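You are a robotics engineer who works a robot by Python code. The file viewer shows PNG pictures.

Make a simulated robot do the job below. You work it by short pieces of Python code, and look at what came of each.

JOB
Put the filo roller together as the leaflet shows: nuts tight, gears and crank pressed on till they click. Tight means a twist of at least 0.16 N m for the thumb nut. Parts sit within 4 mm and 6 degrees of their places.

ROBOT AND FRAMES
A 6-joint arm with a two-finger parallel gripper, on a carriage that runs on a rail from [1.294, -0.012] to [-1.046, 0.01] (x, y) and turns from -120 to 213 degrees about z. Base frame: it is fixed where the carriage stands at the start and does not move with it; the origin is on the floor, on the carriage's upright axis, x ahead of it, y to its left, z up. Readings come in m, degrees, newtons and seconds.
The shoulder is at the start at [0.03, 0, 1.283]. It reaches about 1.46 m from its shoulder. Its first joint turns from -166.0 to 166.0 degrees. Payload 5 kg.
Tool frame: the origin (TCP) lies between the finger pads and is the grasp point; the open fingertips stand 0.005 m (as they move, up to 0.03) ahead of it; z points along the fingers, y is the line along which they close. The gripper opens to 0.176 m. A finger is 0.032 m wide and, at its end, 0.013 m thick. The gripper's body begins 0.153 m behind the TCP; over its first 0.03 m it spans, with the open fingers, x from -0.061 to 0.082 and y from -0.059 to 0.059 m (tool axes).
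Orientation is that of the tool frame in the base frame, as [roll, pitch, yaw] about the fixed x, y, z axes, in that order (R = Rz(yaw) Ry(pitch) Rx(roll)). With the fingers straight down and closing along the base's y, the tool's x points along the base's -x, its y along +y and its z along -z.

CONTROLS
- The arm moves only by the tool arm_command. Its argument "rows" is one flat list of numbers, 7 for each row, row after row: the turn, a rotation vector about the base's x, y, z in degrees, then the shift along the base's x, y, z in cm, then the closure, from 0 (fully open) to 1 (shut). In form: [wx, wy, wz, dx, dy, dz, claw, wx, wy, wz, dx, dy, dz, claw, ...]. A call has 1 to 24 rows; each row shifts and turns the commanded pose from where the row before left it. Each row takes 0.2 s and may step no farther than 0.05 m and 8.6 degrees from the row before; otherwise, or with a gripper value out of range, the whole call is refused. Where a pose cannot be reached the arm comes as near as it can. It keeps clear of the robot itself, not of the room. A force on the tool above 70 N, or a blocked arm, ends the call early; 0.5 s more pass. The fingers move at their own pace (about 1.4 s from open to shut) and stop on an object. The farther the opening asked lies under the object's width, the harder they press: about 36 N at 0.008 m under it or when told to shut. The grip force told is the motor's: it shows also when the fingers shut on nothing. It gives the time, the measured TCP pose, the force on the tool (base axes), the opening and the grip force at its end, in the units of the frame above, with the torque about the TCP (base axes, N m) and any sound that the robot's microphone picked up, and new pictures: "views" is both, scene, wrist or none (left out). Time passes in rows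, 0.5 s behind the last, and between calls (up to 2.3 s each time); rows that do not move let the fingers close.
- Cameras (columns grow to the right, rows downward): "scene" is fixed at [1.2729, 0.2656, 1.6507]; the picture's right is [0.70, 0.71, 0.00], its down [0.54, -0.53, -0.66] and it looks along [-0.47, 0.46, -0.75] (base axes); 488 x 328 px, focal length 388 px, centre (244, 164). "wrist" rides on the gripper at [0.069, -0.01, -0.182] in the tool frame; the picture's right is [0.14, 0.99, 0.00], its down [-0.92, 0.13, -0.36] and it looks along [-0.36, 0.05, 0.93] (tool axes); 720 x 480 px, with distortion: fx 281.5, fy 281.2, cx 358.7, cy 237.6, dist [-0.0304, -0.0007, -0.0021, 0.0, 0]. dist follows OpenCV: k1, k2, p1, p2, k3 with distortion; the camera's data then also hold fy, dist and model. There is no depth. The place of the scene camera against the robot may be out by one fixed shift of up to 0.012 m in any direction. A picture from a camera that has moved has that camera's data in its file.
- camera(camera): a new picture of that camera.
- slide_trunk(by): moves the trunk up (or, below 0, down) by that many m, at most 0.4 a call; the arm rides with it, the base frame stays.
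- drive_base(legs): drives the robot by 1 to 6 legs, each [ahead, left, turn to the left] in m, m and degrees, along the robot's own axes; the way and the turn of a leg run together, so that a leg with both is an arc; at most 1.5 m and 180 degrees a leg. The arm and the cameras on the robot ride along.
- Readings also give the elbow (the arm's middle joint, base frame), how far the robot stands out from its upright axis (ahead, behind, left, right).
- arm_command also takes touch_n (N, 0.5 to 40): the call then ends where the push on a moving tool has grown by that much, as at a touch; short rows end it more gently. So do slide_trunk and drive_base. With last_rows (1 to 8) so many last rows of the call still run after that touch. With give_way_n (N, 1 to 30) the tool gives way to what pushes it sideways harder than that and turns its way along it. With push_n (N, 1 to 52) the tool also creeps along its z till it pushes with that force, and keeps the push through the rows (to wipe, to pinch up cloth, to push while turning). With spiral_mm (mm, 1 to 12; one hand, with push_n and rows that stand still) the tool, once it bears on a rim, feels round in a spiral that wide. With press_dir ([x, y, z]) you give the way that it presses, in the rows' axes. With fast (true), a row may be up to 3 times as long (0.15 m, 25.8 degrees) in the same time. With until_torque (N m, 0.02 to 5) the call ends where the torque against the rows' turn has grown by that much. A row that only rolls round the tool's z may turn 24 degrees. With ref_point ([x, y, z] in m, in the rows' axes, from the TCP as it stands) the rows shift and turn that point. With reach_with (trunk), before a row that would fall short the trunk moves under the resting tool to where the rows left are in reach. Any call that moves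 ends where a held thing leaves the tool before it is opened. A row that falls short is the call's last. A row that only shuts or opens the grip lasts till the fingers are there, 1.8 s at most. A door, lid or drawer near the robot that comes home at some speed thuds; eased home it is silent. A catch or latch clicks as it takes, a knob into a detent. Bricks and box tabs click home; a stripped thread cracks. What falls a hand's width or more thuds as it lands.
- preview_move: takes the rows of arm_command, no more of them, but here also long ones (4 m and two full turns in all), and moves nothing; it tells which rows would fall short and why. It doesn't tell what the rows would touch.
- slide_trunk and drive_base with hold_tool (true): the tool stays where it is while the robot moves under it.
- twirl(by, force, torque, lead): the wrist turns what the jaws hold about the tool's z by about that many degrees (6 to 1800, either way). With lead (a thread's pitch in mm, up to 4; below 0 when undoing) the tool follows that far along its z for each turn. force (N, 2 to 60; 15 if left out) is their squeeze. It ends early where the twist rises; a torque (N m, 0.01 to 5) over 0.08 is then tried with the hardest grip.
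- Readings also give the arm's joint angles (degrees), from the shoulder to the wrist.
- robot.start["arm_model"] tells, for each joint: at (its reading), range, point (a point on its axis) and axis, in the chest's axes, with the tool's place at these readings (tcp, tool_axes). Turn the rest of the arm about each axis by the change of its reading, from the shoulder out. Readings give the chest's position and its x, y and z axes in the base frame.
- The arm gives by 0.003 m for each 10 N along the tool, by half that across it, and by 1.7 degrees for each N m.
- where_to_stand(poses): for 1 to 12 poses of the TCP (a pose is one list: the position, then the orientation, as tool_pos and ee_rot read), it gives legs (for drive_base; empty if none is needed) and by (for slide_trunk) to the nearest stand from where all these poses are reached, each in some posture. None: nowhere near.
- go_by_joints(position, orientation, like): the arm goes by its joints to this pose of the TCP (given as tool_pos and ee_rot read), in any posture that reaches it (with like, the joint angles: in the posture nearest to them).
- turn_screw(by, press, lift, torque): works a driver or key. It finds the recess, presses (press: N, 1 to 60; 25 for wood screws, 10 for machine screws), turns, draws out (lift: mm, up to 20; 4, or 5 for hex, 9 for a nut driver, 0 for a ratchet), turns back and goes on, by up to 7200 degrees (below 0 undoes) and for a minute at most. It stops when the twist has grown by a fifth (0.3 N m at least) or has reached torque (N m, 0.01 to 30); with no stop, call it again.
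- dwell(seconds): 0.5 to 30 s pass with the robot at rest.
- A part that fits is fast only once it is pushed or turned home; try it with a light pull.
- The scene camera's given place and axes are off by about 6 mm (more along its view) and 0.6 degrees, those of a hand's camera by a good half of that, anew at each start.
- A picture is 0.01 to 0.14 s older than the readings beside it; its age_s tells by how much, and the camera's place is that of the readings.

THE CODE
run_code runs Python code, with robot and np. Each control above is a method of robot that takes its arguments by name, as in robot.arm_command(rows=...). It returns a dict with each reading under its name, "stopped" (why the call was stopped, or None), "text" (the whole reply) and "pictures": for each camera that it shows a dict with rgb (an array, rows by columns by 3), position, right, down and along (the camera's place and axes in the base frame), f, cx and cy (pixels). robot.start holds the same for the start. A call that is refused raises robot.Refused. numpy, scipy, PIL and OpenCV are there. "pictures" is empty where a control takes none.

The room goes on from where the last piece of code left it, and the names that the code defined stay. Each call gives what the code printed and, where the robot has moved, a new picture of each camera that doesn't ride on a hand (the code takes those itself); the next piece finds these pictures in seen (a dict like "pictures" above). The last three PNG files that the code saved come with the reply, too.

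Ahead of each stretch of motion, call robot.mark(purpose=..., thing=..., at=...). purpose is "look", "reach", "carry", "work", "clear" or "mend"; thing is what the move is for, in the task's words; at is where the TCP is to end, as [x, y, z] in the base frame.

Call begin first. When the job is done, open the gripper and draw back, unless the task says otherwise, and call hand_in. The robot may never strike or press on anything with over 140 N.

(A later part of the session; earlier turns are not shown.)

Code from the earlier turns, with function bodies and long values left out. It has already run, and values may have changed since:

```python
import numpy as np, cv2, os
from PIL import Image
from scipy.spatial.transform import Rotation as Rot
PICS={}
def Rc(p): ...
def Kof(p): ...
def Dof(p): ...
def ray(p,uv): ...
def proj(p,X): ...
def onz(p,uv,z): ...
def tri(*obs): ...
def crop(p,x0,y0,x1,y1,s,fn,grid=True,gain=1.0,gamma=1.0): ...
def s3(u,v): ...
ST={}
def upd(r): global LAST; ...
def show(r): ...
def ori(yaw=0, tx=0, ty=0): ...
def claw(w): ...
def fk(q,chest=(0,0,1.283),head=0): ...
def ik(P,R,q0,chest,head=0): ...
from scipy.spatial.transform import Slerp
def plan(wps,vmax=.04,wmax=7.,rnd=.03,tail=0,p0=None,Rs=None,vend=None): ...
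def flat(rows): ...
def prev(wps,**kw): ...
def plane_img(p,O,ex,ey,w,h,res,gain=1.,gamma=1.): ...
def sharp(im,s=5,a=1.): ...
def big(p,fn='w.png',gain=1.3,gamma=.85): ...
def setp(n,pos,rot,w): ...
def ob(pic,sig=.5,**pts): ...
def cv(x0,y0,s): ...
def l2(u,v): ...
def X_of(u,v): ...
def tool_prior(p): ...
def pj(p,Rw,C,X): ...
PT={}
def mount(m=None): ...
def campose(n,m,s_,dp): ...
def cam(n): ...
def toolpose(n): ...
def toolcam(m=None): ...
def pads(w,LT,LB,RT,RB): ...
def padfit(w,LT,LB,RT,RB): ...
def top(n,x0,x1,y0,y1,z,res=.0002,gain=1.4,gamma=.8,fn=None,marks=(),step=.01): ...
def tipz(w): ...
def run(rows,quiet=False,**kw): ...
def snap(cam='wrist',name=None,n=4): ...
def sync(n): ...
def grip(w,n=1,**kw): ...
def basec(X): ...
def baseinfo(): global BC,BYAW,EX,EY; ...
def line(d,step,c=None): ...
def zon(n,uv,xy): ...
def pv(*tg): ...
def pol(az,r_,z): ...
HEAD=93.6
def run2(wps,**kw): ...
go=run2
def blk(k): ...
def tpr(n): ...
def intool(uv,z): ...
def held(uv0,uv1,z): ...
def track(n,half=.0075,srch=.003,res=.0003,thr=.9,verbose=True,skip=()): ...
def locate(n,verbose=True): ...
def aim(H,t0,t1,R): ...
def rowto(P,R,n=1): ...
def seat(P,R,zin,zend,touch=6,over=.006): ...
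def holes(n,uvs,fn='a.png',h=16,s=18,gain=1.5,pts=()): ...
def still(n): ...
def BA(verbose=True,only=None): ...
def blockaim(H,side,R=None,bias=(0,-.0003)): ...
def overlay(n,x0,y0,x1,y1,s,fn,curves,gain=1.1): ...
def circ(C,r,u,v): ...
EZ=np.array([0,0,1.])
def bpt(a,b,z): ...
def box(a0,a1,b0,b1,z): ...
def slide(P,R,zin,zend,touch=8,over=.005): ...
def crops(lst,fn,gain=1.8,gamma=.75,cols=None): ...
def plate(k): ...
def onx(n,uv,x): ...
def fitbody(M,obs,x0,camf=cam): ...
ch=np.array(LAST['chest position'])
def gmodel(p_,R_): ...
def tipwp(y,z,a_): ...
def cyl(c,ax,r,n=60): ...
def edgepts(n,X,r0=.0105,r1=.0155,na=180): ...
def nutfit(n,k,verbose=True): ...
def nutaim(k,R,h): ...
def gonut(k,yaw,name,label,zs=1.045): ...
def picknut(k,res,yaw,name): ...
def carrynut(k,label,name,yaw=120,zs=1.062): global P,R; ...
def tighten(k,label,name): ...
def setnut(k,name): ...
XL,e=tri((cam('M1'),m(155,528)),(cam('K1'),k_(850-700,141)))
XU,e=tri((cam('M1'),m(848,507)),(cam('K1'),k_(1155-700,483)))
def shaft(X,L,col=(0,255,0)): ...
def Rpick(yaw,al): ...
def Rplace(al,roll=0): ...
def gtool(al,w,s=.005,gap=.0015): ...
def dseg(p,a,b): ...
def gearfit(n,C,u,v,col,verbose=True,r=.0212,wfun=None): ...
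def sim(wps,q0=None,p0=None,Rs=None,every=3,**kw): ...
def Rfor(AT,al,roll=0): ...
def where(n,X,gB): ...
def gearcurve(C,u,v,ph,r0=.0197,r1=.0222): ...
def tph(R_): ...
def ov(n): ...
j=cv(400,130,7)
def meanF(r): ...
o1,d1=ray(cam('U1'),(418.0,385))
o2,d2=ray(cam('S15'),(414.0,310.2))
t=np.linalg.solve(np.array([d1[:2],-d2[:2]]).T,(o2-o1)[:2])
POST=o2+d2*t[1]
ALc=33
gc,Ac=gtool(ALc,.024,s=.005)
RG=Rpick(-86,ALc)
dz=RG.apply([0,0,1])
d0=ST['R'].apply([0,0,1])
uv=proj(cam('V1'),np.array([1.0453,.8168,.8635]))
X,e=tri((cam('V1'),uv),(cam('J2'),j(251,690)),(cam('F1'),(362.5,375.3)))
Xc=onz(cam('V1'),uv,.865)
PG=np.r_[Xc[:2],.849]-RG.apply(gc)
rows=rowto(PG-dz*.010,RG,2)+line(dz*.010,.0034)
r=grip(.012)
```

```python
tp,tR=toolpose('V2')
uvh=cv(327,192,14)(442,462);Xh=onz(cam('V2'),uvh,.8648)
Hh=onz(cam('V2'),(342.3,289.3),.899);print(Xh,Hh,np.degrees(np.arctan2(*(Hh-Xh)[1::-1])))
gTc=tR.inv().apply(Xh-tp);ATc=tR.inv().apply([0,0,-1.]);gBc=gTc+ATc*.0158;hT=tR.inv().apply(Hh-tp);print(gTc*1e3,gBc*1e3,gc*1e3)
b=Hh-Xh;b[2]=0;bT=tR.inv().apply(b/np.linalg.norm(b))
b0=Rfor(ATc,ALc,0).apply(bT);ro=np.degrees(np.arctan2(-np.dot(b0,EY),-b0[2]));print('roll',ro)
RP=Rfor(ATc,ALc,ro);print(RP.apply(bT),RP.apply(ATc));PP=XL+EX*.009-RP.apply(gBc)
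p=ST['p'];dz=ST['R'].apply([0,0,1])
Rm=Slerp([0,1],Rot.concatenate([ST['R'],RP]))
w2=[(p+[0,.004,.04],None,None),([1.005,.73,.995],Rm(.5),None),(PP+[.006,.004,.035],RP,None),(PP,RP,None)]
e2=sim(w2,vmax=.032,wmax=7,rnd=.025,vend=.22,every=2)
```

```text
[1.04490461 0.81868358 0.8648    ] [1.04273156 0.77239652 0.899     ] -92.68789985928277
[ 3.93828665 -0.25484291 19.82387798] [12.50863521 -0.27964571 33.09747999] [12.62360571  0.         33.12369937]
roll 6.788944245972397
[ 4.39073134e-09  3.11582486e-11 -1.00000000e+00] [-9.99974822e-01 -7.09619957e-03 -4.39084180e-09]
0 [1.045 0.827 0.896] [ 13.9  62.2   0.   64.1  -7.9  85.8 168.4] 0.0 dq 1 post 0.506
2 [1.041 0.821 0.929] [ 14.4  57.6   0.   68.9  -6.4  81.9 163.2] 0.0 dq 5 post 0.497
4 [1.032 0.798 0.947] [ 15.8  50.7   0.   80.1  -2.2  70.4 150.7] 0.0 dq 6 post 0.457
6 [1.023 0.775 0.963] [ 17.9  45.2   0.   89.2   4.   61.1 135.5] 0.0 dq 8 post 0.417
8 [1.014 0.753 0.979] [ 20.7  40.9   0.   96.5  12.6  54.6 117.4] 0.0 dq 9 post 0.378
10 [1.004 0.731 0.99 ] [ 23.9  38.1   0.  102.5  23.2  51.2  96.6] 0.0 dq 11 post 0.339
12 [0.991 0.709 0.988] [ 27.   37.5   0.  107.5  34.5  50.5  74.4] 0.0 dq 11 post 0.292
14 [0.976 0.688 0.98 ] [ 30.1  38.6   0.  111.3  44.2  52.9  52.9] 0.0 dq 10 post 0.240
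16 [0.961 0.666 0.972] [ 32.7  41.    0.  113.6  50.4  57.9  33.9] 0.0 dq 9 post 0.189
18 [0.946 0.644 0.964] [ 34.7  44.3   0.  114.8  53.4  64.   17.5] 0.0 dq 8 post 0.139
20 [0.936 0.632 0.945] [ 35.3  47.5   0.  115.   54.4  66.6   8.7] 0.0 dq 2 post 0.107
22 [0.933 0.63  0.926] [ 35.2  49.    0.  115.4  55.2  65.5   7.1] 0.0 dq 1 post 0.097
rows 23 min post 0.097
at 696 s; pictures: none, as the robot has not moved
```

```python
robot.mark(purpose='carry',thing='crank',at=list(map(float,XL-EX*.016-RP.apply(gBc))))
r=go(w2,vmax=.032,wmax=7,rnd=.025,vend=.22)
snap('wrist','V3');big(PICS['V3']);where('V3',XL,gBc)
def ovc(n):
    tp,tR=toolpose(n);Cg=tp+tR.apply(gTc)
    overlay(n,305,125,415,310,5,'a.png',[(circ(Cg,.006,EY,EZ),(0,255,0)),(circ(Cg,.0122,EY,EZ),(0,255,0)),(circ(tp+tR.apply(hT),.007,EY,EZ),(0,255,0))]+shaft(XL,.016,(0,255,255))[:3]+shaft(XU,.0138,(0,255,255))[:1],2.2)
ovc('V3')
ks=('tipFR','tipBR')
holes('V3',[tuple(proj(cam('V3'),PT[k])) for k in ks],gain=2.,h=16,s=14,pts=[PT[k] for k in ks],fn='b.png');print([proj(cam('V3'),PT[k]) for k in ks])
```

```text
t 701.2 stop None pos [0.9324, 0.6292, 0.928] rot [167.7, -56.7, -169.4] F [-0.7, 0.0, -1.3] T [-0.01, 0.0, 0.02] w 0.0258 g 35.4 J [35.0, 48.8, 0.0, 115.6, 55.2, 65.6, 7.2]
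   | joints allow a turn about the tool's z of: [160.0, -180.0]
   reading-plan mm [-0.5 -0.5  2.3] deg [-0.07  0.14 -0.03] est [932.7 629.6 926.3]
V3 inner face from shaft end (along, y, z) mm [8.9 0.3 0.7]
[array([347.82299377,  62.58311332]), array([435.31063561,  88.00310054])]
at 701 s; pictures: scene, w.png, a.png, b.png
```

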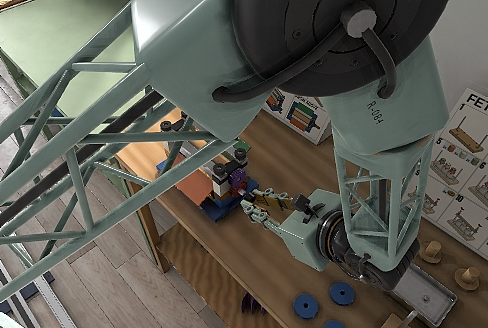

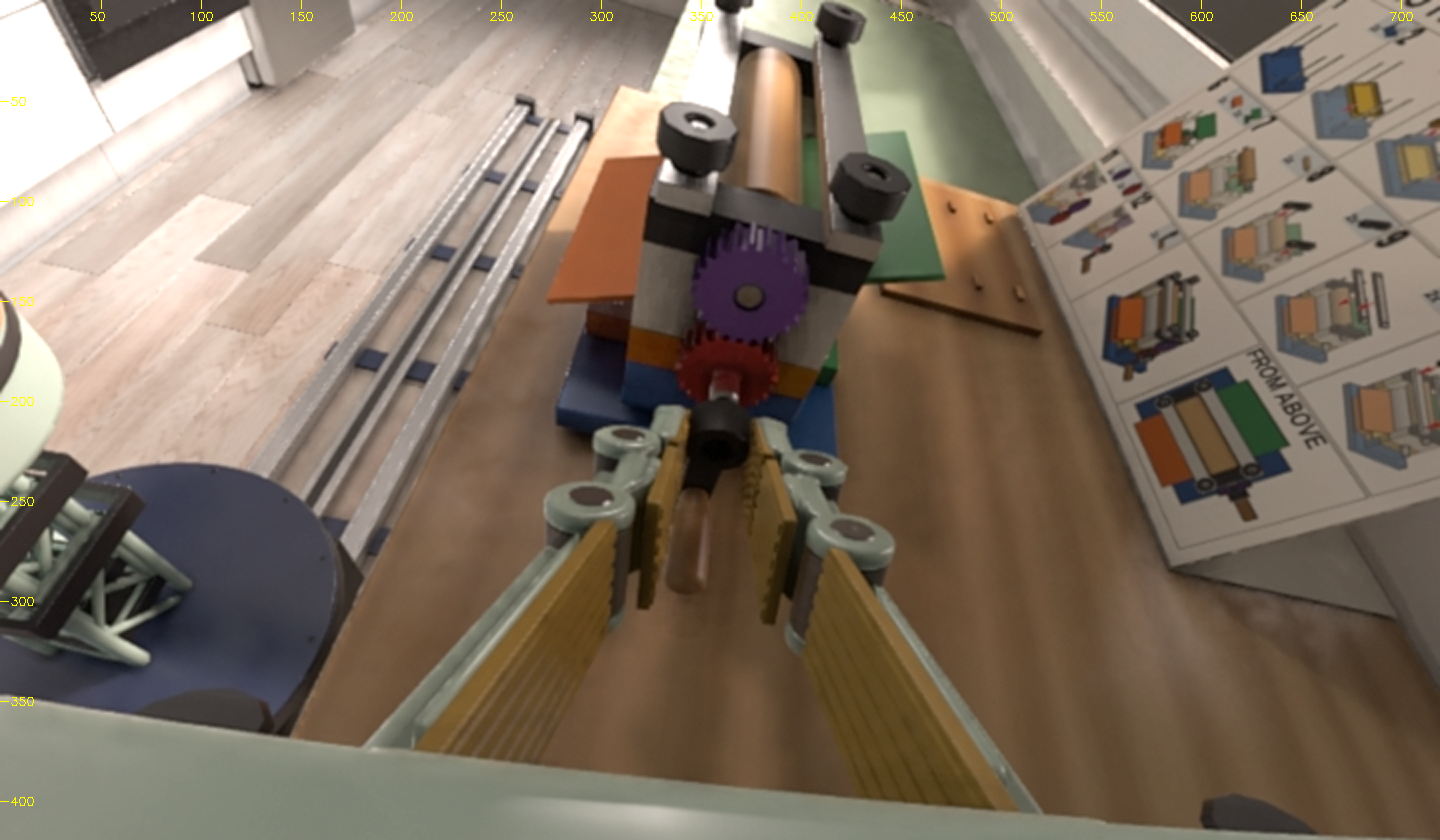

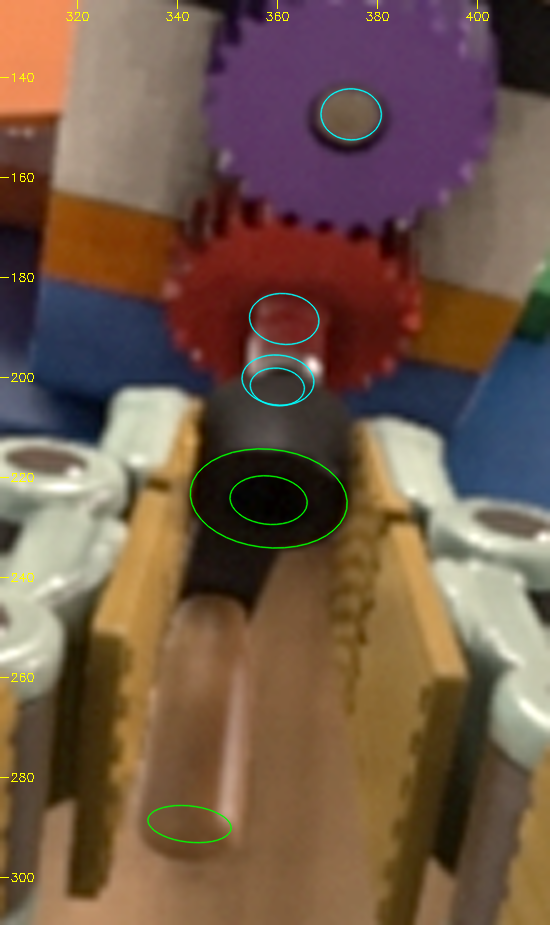

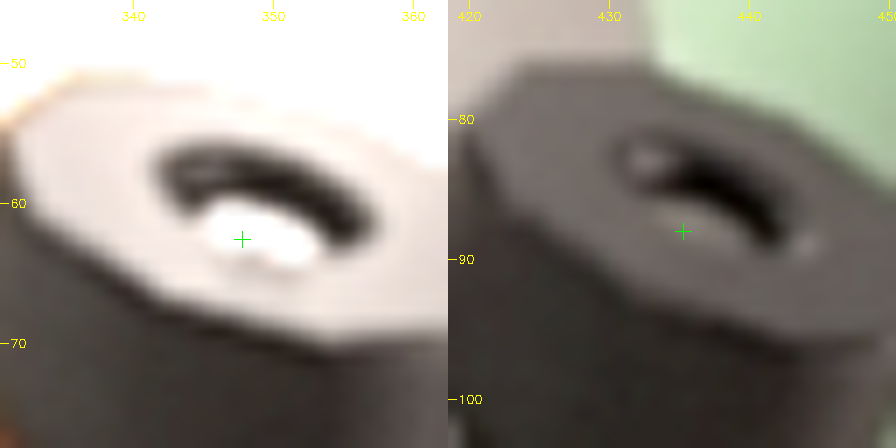

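```python
ob('V3',sig=.4,tipFR=cv(331,46,14)(256,236),tipBR=cv(419,72,14)(690-448,230));locate('V3');sync('V3');where('V3',XL,gBc)
rows=rowto(XL+EX*.004-RP.apply(gBc)+[0,.0001,.0001],RP,2)+line(-EX*.008,.0016)+line(-EX*.011,.0022)
r=run(rows,touch_n=7)
snap('wrist','V4');o=where('V4',XL,gBc);ovc('V4')
```

```text
V3 marks {'tipFR': 0.3, 'tipBR': 0.1} dp [ 0.2 -0.4 -0.1]
V3 tool [932.9 629.6 926.3] [ 5.86  3.41 57.35]
V3 inner face from shaft end (along, y, z) mm [ 9.  -0.1  0.6]
t 703.5 stop stopped in row 9: the force on the tool changed by as much as was asked; the commanded pose now lies on the row's line, as far along as the tool got pos [0.9187, 0.6291, 0.9261] rot [167.9, -56.5, -169.3] F [1.1, 1.0, 1.4] T [0.02, 0.05, 0.0] w 0.0258 g 35.6 J [34.1, 48.6, 0.0, 116.3, 56.2, 64.9, 6.8]
   | joints allow a turn about the tool's z of: [160.0, -180.0]
   | stopped in row 9: the force on the tool changed by as much as was asked; the commanded pose now lies on the row's line, as far along as the tool got
   reading-plan mm [ 9.8 -0.5  0.3] deg [-0.14 -0.07  0.24] est [918.7 629.1 926.1]
V4 inner face from shaft end (along, y, z) mm [-4.3  0.4  0.3]
at 704 s; pictures: scene, a.png
```

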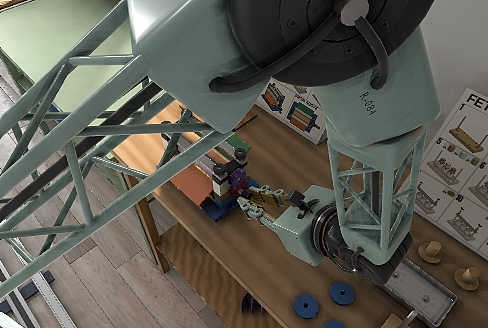

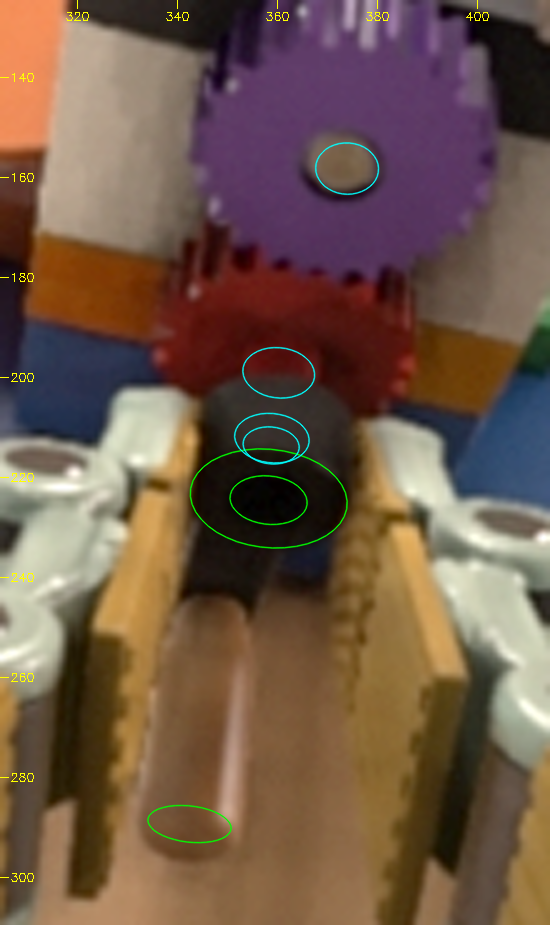

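```python
crop(PICS['V4'],330,170,395,240,12,'b.png',True,3,.8)
rows=line([.0003,.0007,.0004],.002)+line(-EX*.013,.0019)
r=run(rows,touch_n=8)
snap('wrist','V5');o=where('V5',XL,gBc);ovc('V5')
```

```text
t 705.5 stop None pos [0.9071, 0.6293, 0.927] rot [167.7, -56.4, -169.5] F [0.5, 1.5, 0.4] T [0.06, 0.02, -0.05] w 0.0258 g 35.5 J [33.2, 48.4, 0.0, 117.2, 57.3, 64.4, 6.4]
   | joints allow a turn about the tool's z of: [160.0, -170.0]
   reading-plan mm [ 1.1 -0.4  0.5] deg [ 0.13 -0.08 -0.37] est [906.3 629.6 926.6]
V5 inner face from shaft end (along, y, z) mm [-16.5   0.4   1.3]
at 706 s; pictures: scene, b.png, a.png
```

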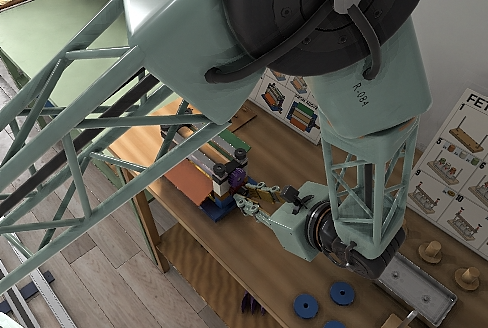

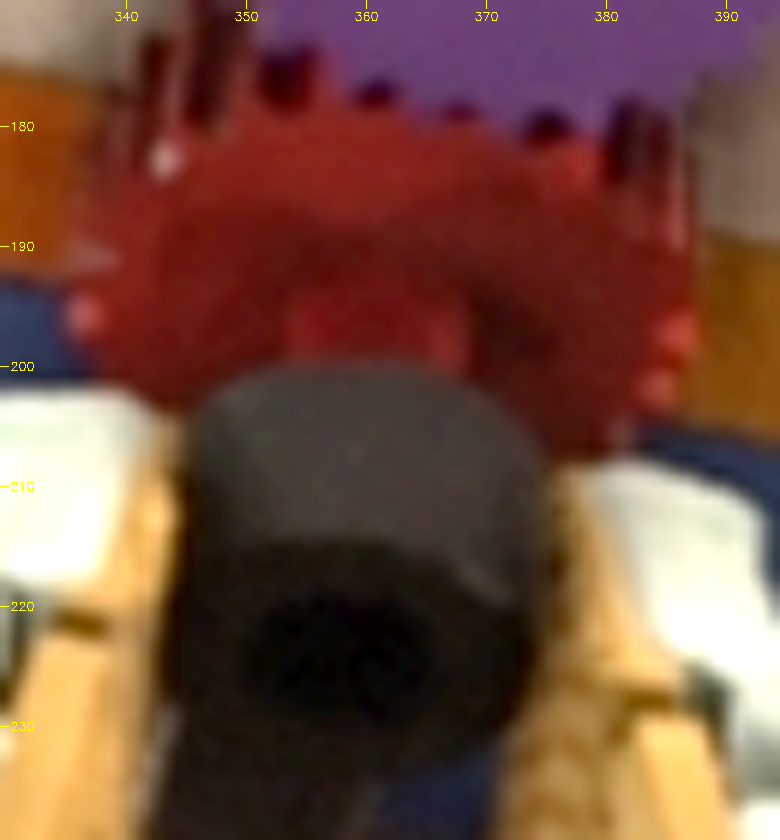

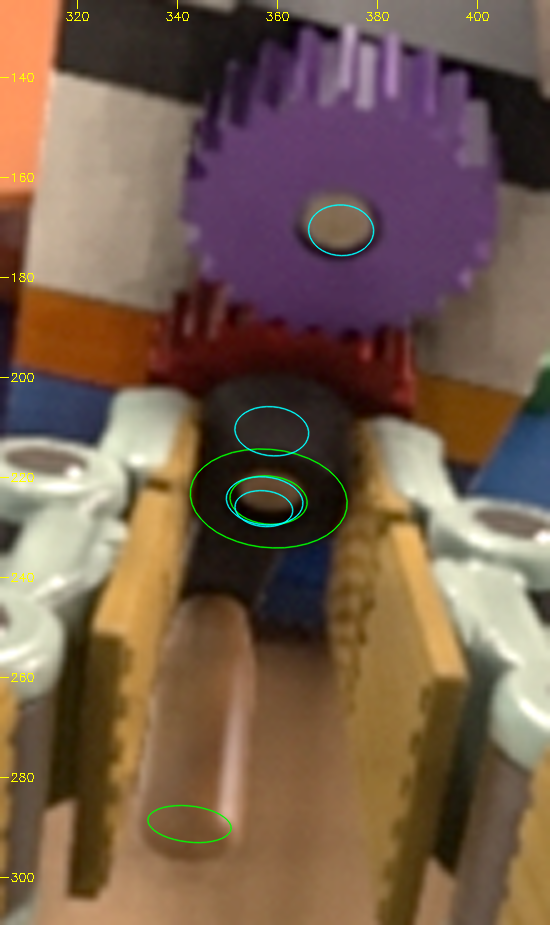

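```python
robot.mark(purpose='work',thing='crank',at=[float(v) for v in ST['p']-EX*.003])
r=run(still(6),push_n=22,press_dir=[float(v) for v in -EX])
snap('wrist','V6');where('V6',XL,gBc)
if 'snap' in r['text'] or 'click' in r['text']:
    r=run(line(EX*.0105,.003)+still(3))
    for i in range(4):
        if meanF(r)[0]<-1.5 or 'pop' in r['text']: break
        r=run(line(EX*.001,.003)+still(3))
    snap('wrist','V7');where('V7',XL,gBc)
    crops([('V5',325,150,395,255,6),('V6',325,150,395,255,6),('V7',325,150,395,255,6)],'a.png',gain=2.4)
else: ovc('V6')
```

```text
t 707.0 stop None pos [0.9044, 0.6291, 0.9273] rot [167.9, -56.2, -169.7] F [23.5, -0.8, -1.4] T [-0.04, -0.15, -0.07] w 0.0258 g 35.8 J [32.9, 48.0, 0.0, 117.7, 57.7, 63.8, 6.4]
   | mean force: [15.95, 0.73, 1.09]
   | joints allow a turn about the tool's z of: [160.0, -170.0]
   | heard: snap
   reading-plan mm [-1.9 -0.5  0.7] deg [ 0.02 -0.28 -0.31] est [904.4 629.1 927.3]
V6 inner face from shaft end (along, y, z) mm [-18.6   0.5   1.8]
t 708.4 stop None pos [0.9046, 0.6294, 0.927] rot [167.8, -56.5, -169.4] F [-2.3, 0.6, 4.1] T [-0.01, 0.05, -0.09] w 0.0258 g 35.2 J [33.1, 48.4, 0.0, 117.3, 57.5, 64.4, 6.3]
   | mean force: [-1.55, 0.88, 3.82]
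   | joints allow a turn about the tool's z of: [160.0, -170.0]
   reading-plan mm [-10.3   0.2  -0.3] deg [0.   0.31 0.22] est [904.6 629.4 927. ]
V7 inner face from shaft end (along, y, z) mm [-18.8  -0.3   0.9]
at 708 s; pictures: scene, a.png
```

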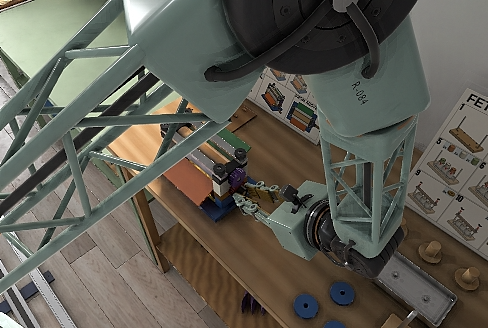

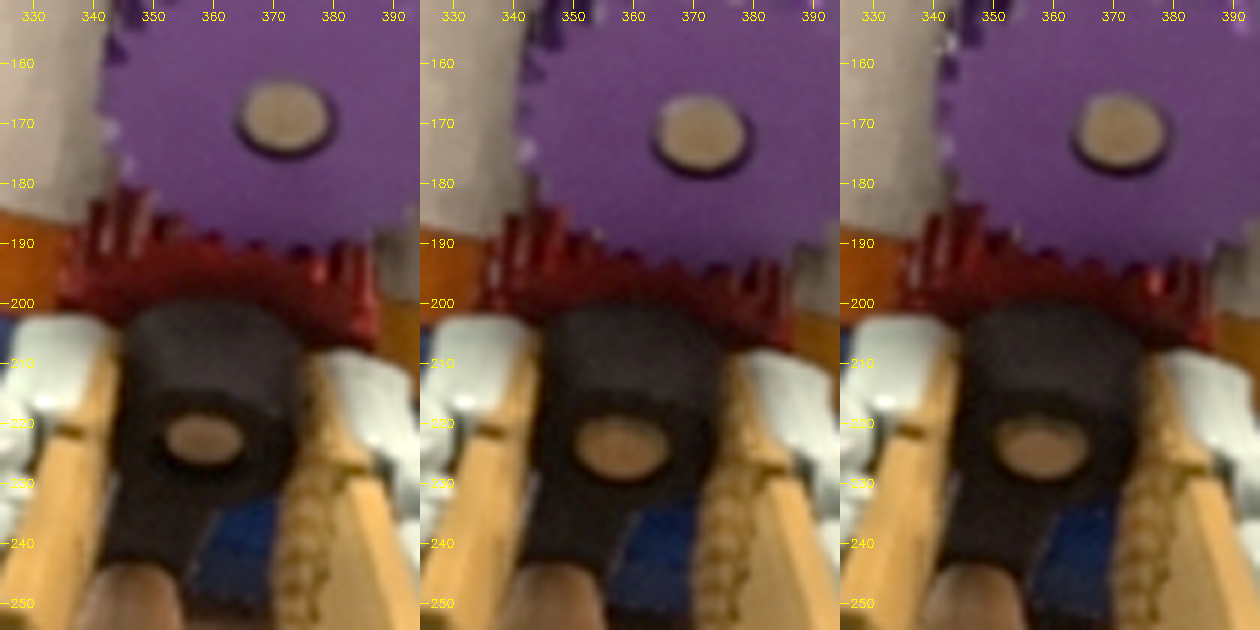

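```python
r=run(line(EX*.0012+[0,.0002,.0012],.003)+still(3))
snap('wrist','V8');where('V8',XL,gBc)
crops([('V7',325,150,395,255,6),('V8',325,150,395,255,6)],'a.png',gain=2.4)
```

```text
t 709.3 stop None pos [0.9077, 0.6296, 0.9284] rot [167.8, -56.5, -169.4] F [-2.2, -0.5, 0.2] T [-0.05, 0.04, -0.04] w 0.0258 g 35.4 J [33.2, 48.4, 0.0, 117.2, 57.2, 64.5, 6.5]
   | mean force: [-2.35, -0.13, 0.88]
   | joints allow a turn about the tool's z of: [160.0, -170.0]
   reading-plan mm [ 1.9 -0.   0.2] deg [0. 0. 0.] est [906.3 629.6 928.2]
V8 inner face from shaft end (along, y, z) mm [-17.1   0.    2.1]
at 709 s; pictures: scene, a.png
```

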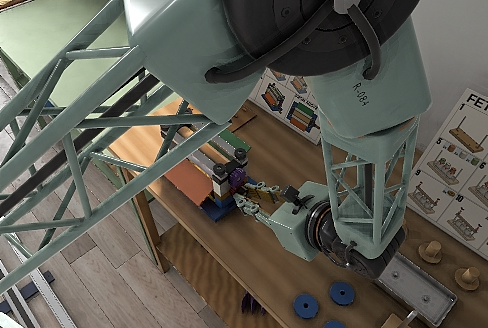

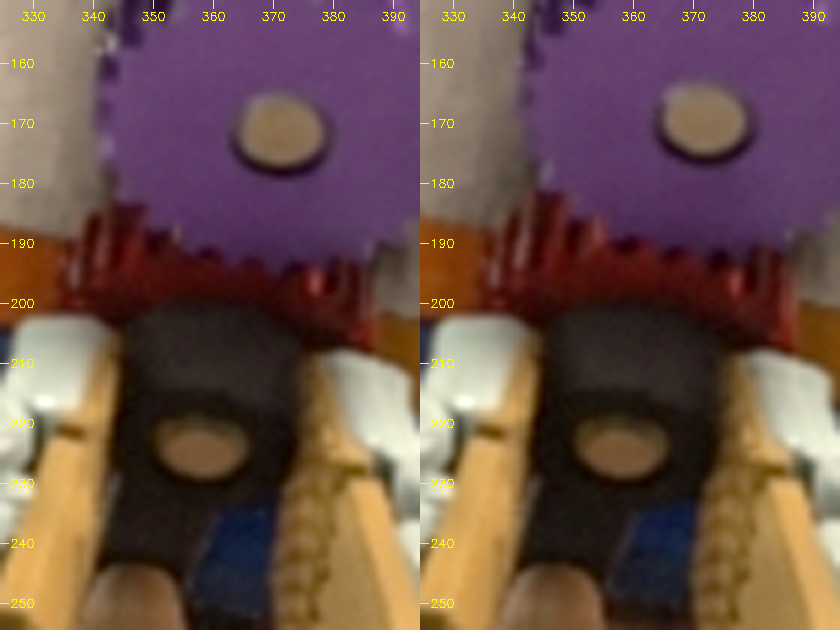

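```python
sync('V8');p=ST['p'];d0=ST['R'].apply([0,0,1])
PE=np.array([.975,.635,1.035]);RE=Rplace(52)
robot.mark(purpose='clear',thing='crank',at=list(map(float,PE)))
r=run([[0,0,0,-.05,0,0,claw(.042)]]+[[0]*6+[claw(.042)]]*2)
if r['width']>.038:
    w=[(p+[.022,0,.022],None,claw(.045)),(p+[.04,.003,.07],Rplace(42,3),claw(.06)),(PE,RE,claw(.08))]
    sim(w,vmax=.025,wmax=5,rnd=.02,every=2)
    r=go(w,vmax=.025,wmax=5,rnd=.02)
    snap('wrist','Z1');big(PICS['Z1'])
    snap('scene','S20');crop(PICS['S20'],140,90,300,240,6,'a.png',True,1.5,.8)
```

```text
t 710.5 stop None pos [0.9077, 0.6296, 0.9284] rot [167.8, -56.5, -169.4] F [0.2, 0.5, 0.2] T [-0.01, 0.02, 0.0] w 0.0423 g 0.1 J [33.2, 48.4, 0.0, 117.2, 57.2, 64.5, 6.5]
   | mean force: [-0.02, -0.33, 0.28]
   | joints allow a turn about the tool's z of: [160.0, -170.0]
   reading-plan mm [1.5 0.1 0.5] deg [ 0.02 -0.02  0.06] est [906.6 629.5 928. ]
0 [0.913 0.63  0.934] [ 33.7  47.9   0.  116.8  56.5  65.    7.2] 0.0 dq 1 post 0.120
2 [0.935 0.631 0.967] [ 34.4  44.2   0.  115.7  52.6  64.9  13.1] 0.0 dq 5 post 0.141
4 [0.953 0.633 1.006] [ 33.   38.3   0.  114.6  46.   62.   24. ] 0.0 dq 5 post 0.212
6 [0.971 0.635 1.03 ] [ 32.   34.8   0.  113.1  39.9  60.3  32. ] 0.0 dq 3 post 0.260
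7 [0.975 0.635 1.035] [ 31.7  34.1   0.  112.7  38.6  60.1  33.7] 0.0 dq 2 post 0.271
rows 8 min post 0.116
t 712.9 stop None pos [0.9748, 0.6339, 1.0338] rot [-179.9, -38.0, -179.5] F [-0.4, -0.7, 0.0] T [0.01, -0.04, -0.01] w 0.0829 g 0.1 J [31.6, 34.1, 0.0, 112.8, 38.5, 60.1, 33.6]
   | joints allow a turn about the tool's z of: [140.0, -200.0]
   reading-plan mm [-0.2 -1.1 -1.2] deg [-0.08 -0.    0.15] est [ 975.   634.7 1034.7]
at 713 s; pictures: scene, w.png, a.png
```

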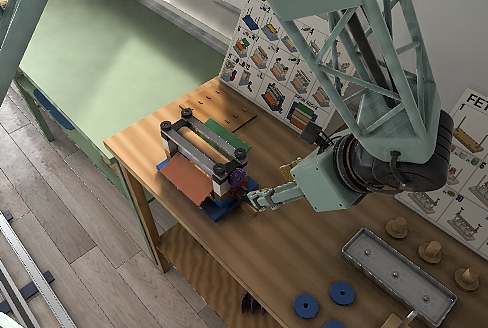

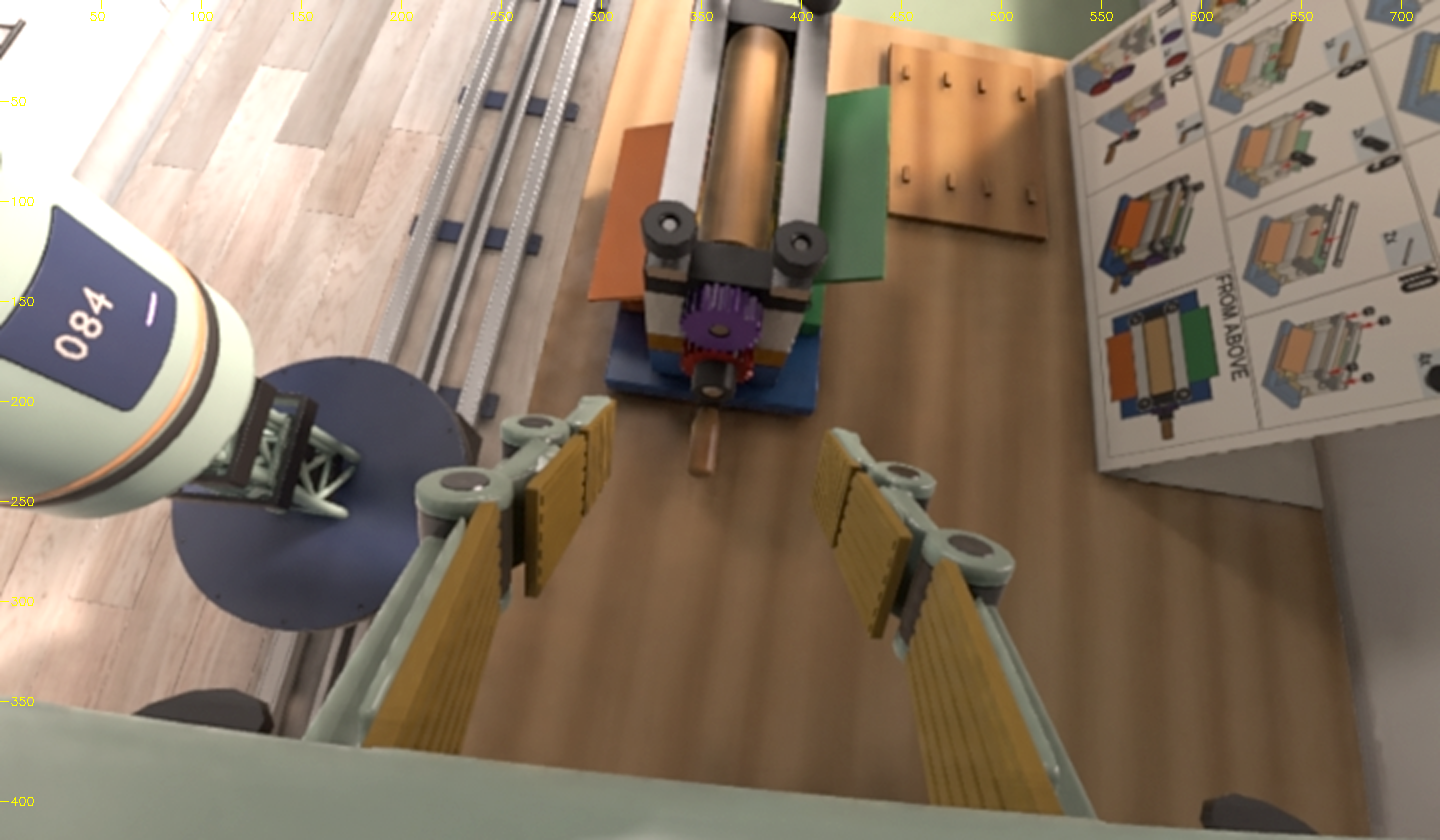

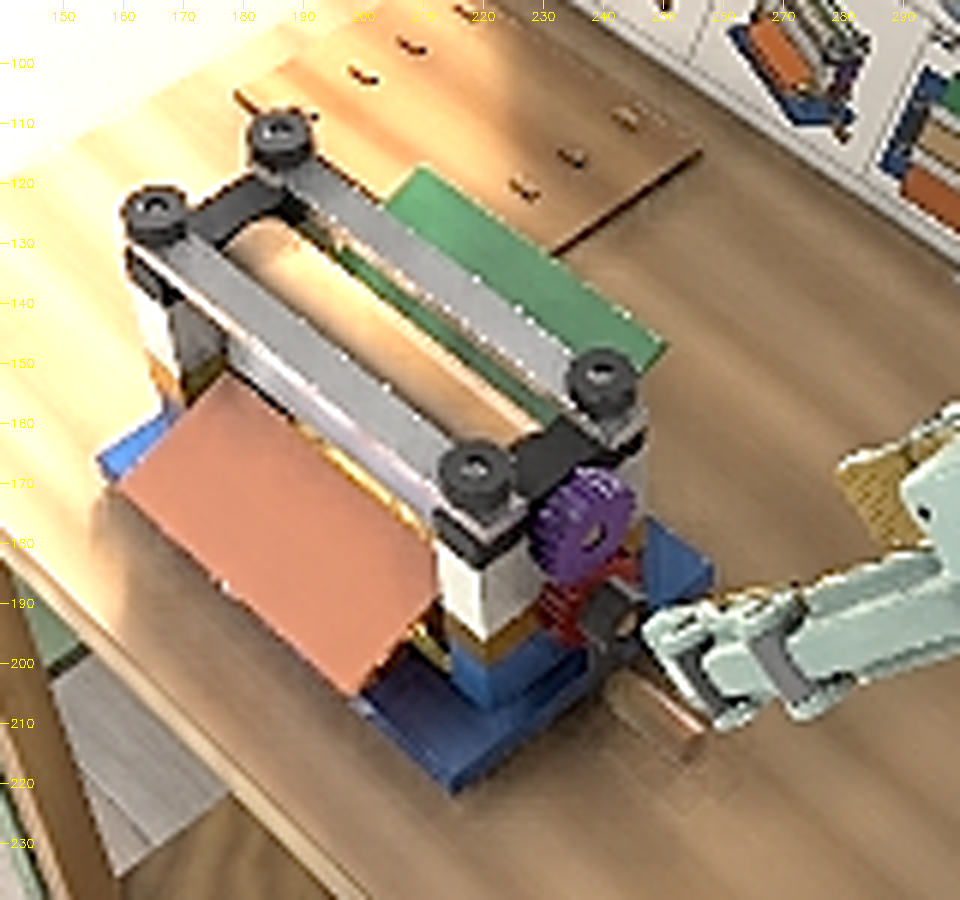

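```python
a=PICS['S0']['rgb'];b=PICS['S20']['rgb']
im=np.hstack([a,b]).astype(np.float32)/255;im=(np.clip(im*1.3,0,1)**.85*255).astype(np.uint8)
Image.fromarray(cv2.resize(im,None,fx=1.6,fy=1.6,interpolation=cv2.INTER_CUBIC)).save('a.png')
crops([('Z1',295,85,450,245,5),('V3',560,170,660,270,6)],'b.png',gain=1.7)
crops([('V2',0,215,215,375,6)],'c.png',gain=1.7)
# shifts of untouched things between first and last scene picture
ga=cv2.cvtColor(a,cv2.COLOR_RGB2GRAY).astype(np.float32);gb=cv2.cvtColor(b,cv2.COLOR_RGB2GRAY).astype(np.float32)
for nm,(u,v,h) in dict(disc1=(305,305,14),disc2=(342,293,14),tray=(385,275,22),peg1=(397,228,12),peg2=(431,252,13),peg3=(467,277,13),post=(408,313,9),leaf1=(250,35,14),leaf2=(462,215,16),rack=(238,112,10),base=(214,214,7)).items():
    T=ga[v-h:v+h,u-h:u+h];I=gb[max(v-h-4,0):min(v+h+4,328),u-h-4:min(u+h+4,488)];M=cv2.matchTemplate(I,T,cv2.TM_CCOEFF_NORMED);_,mx,_,l=cv2.minMaxLoc(M);print(nm,round(mx,2),(l[0]-4,l[1]-4))
```

```text
disc1 0.9 (0, 0)
disc2 0.94 (0, 0)
tray 0.99 (0, 0)
peg1 0.92 (0, 0)
peg2 0.98 (0, 0)
peg3 0.97 (0, 0)
post 1.0 (0, 0)
leaf1 1.0 (0, 0)
leaf2 1.0 (0, 0)
rack 0.11 (4, 4)
base 0.08 (0, 0)
at 713 s; pictures: a.png, b.png, c.png
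```

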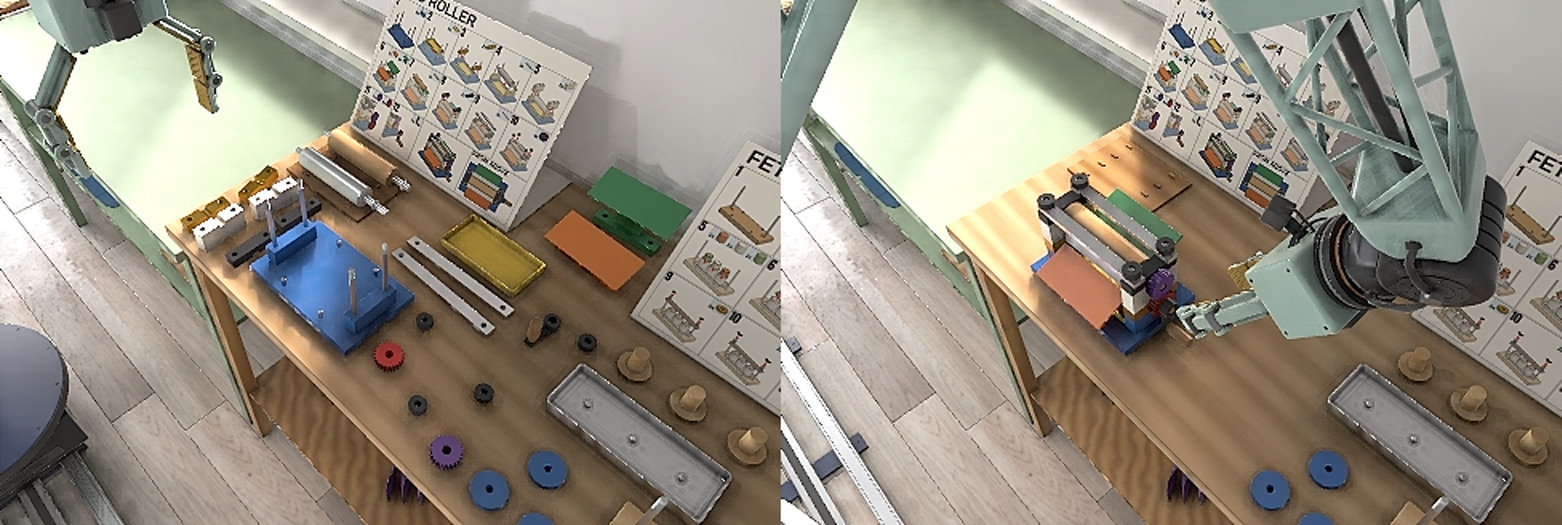

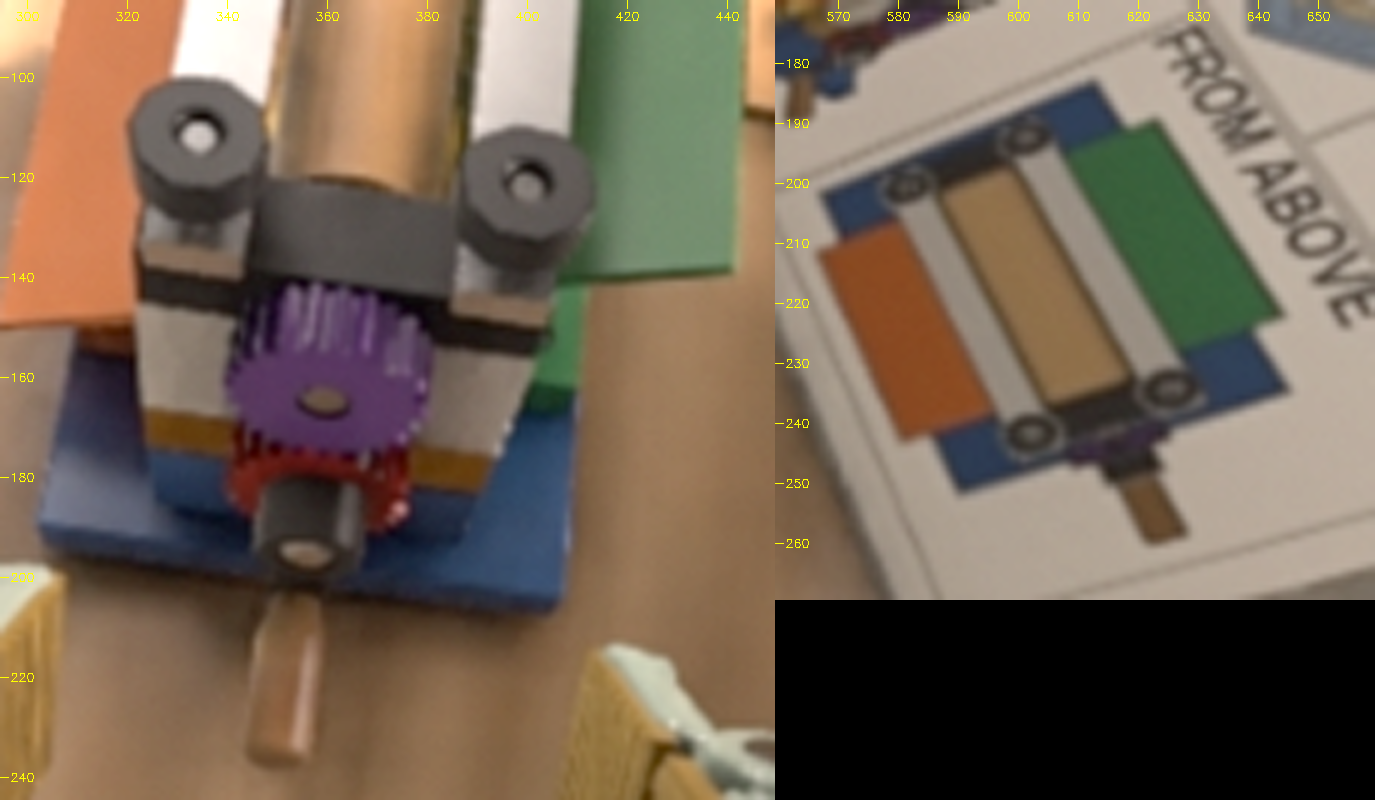

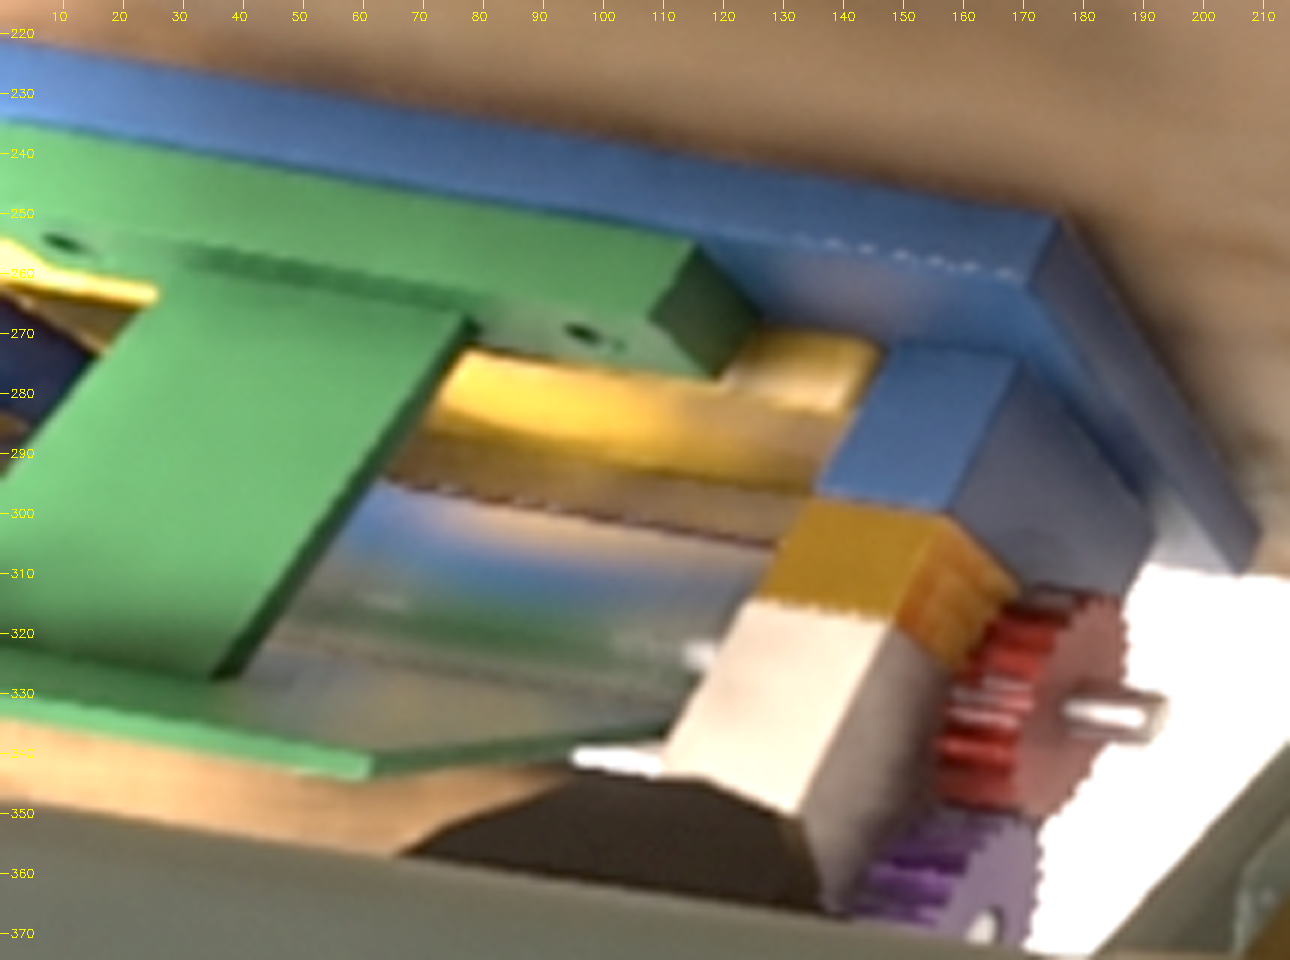

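Request:
hand_in()

```text
Handed in.
```

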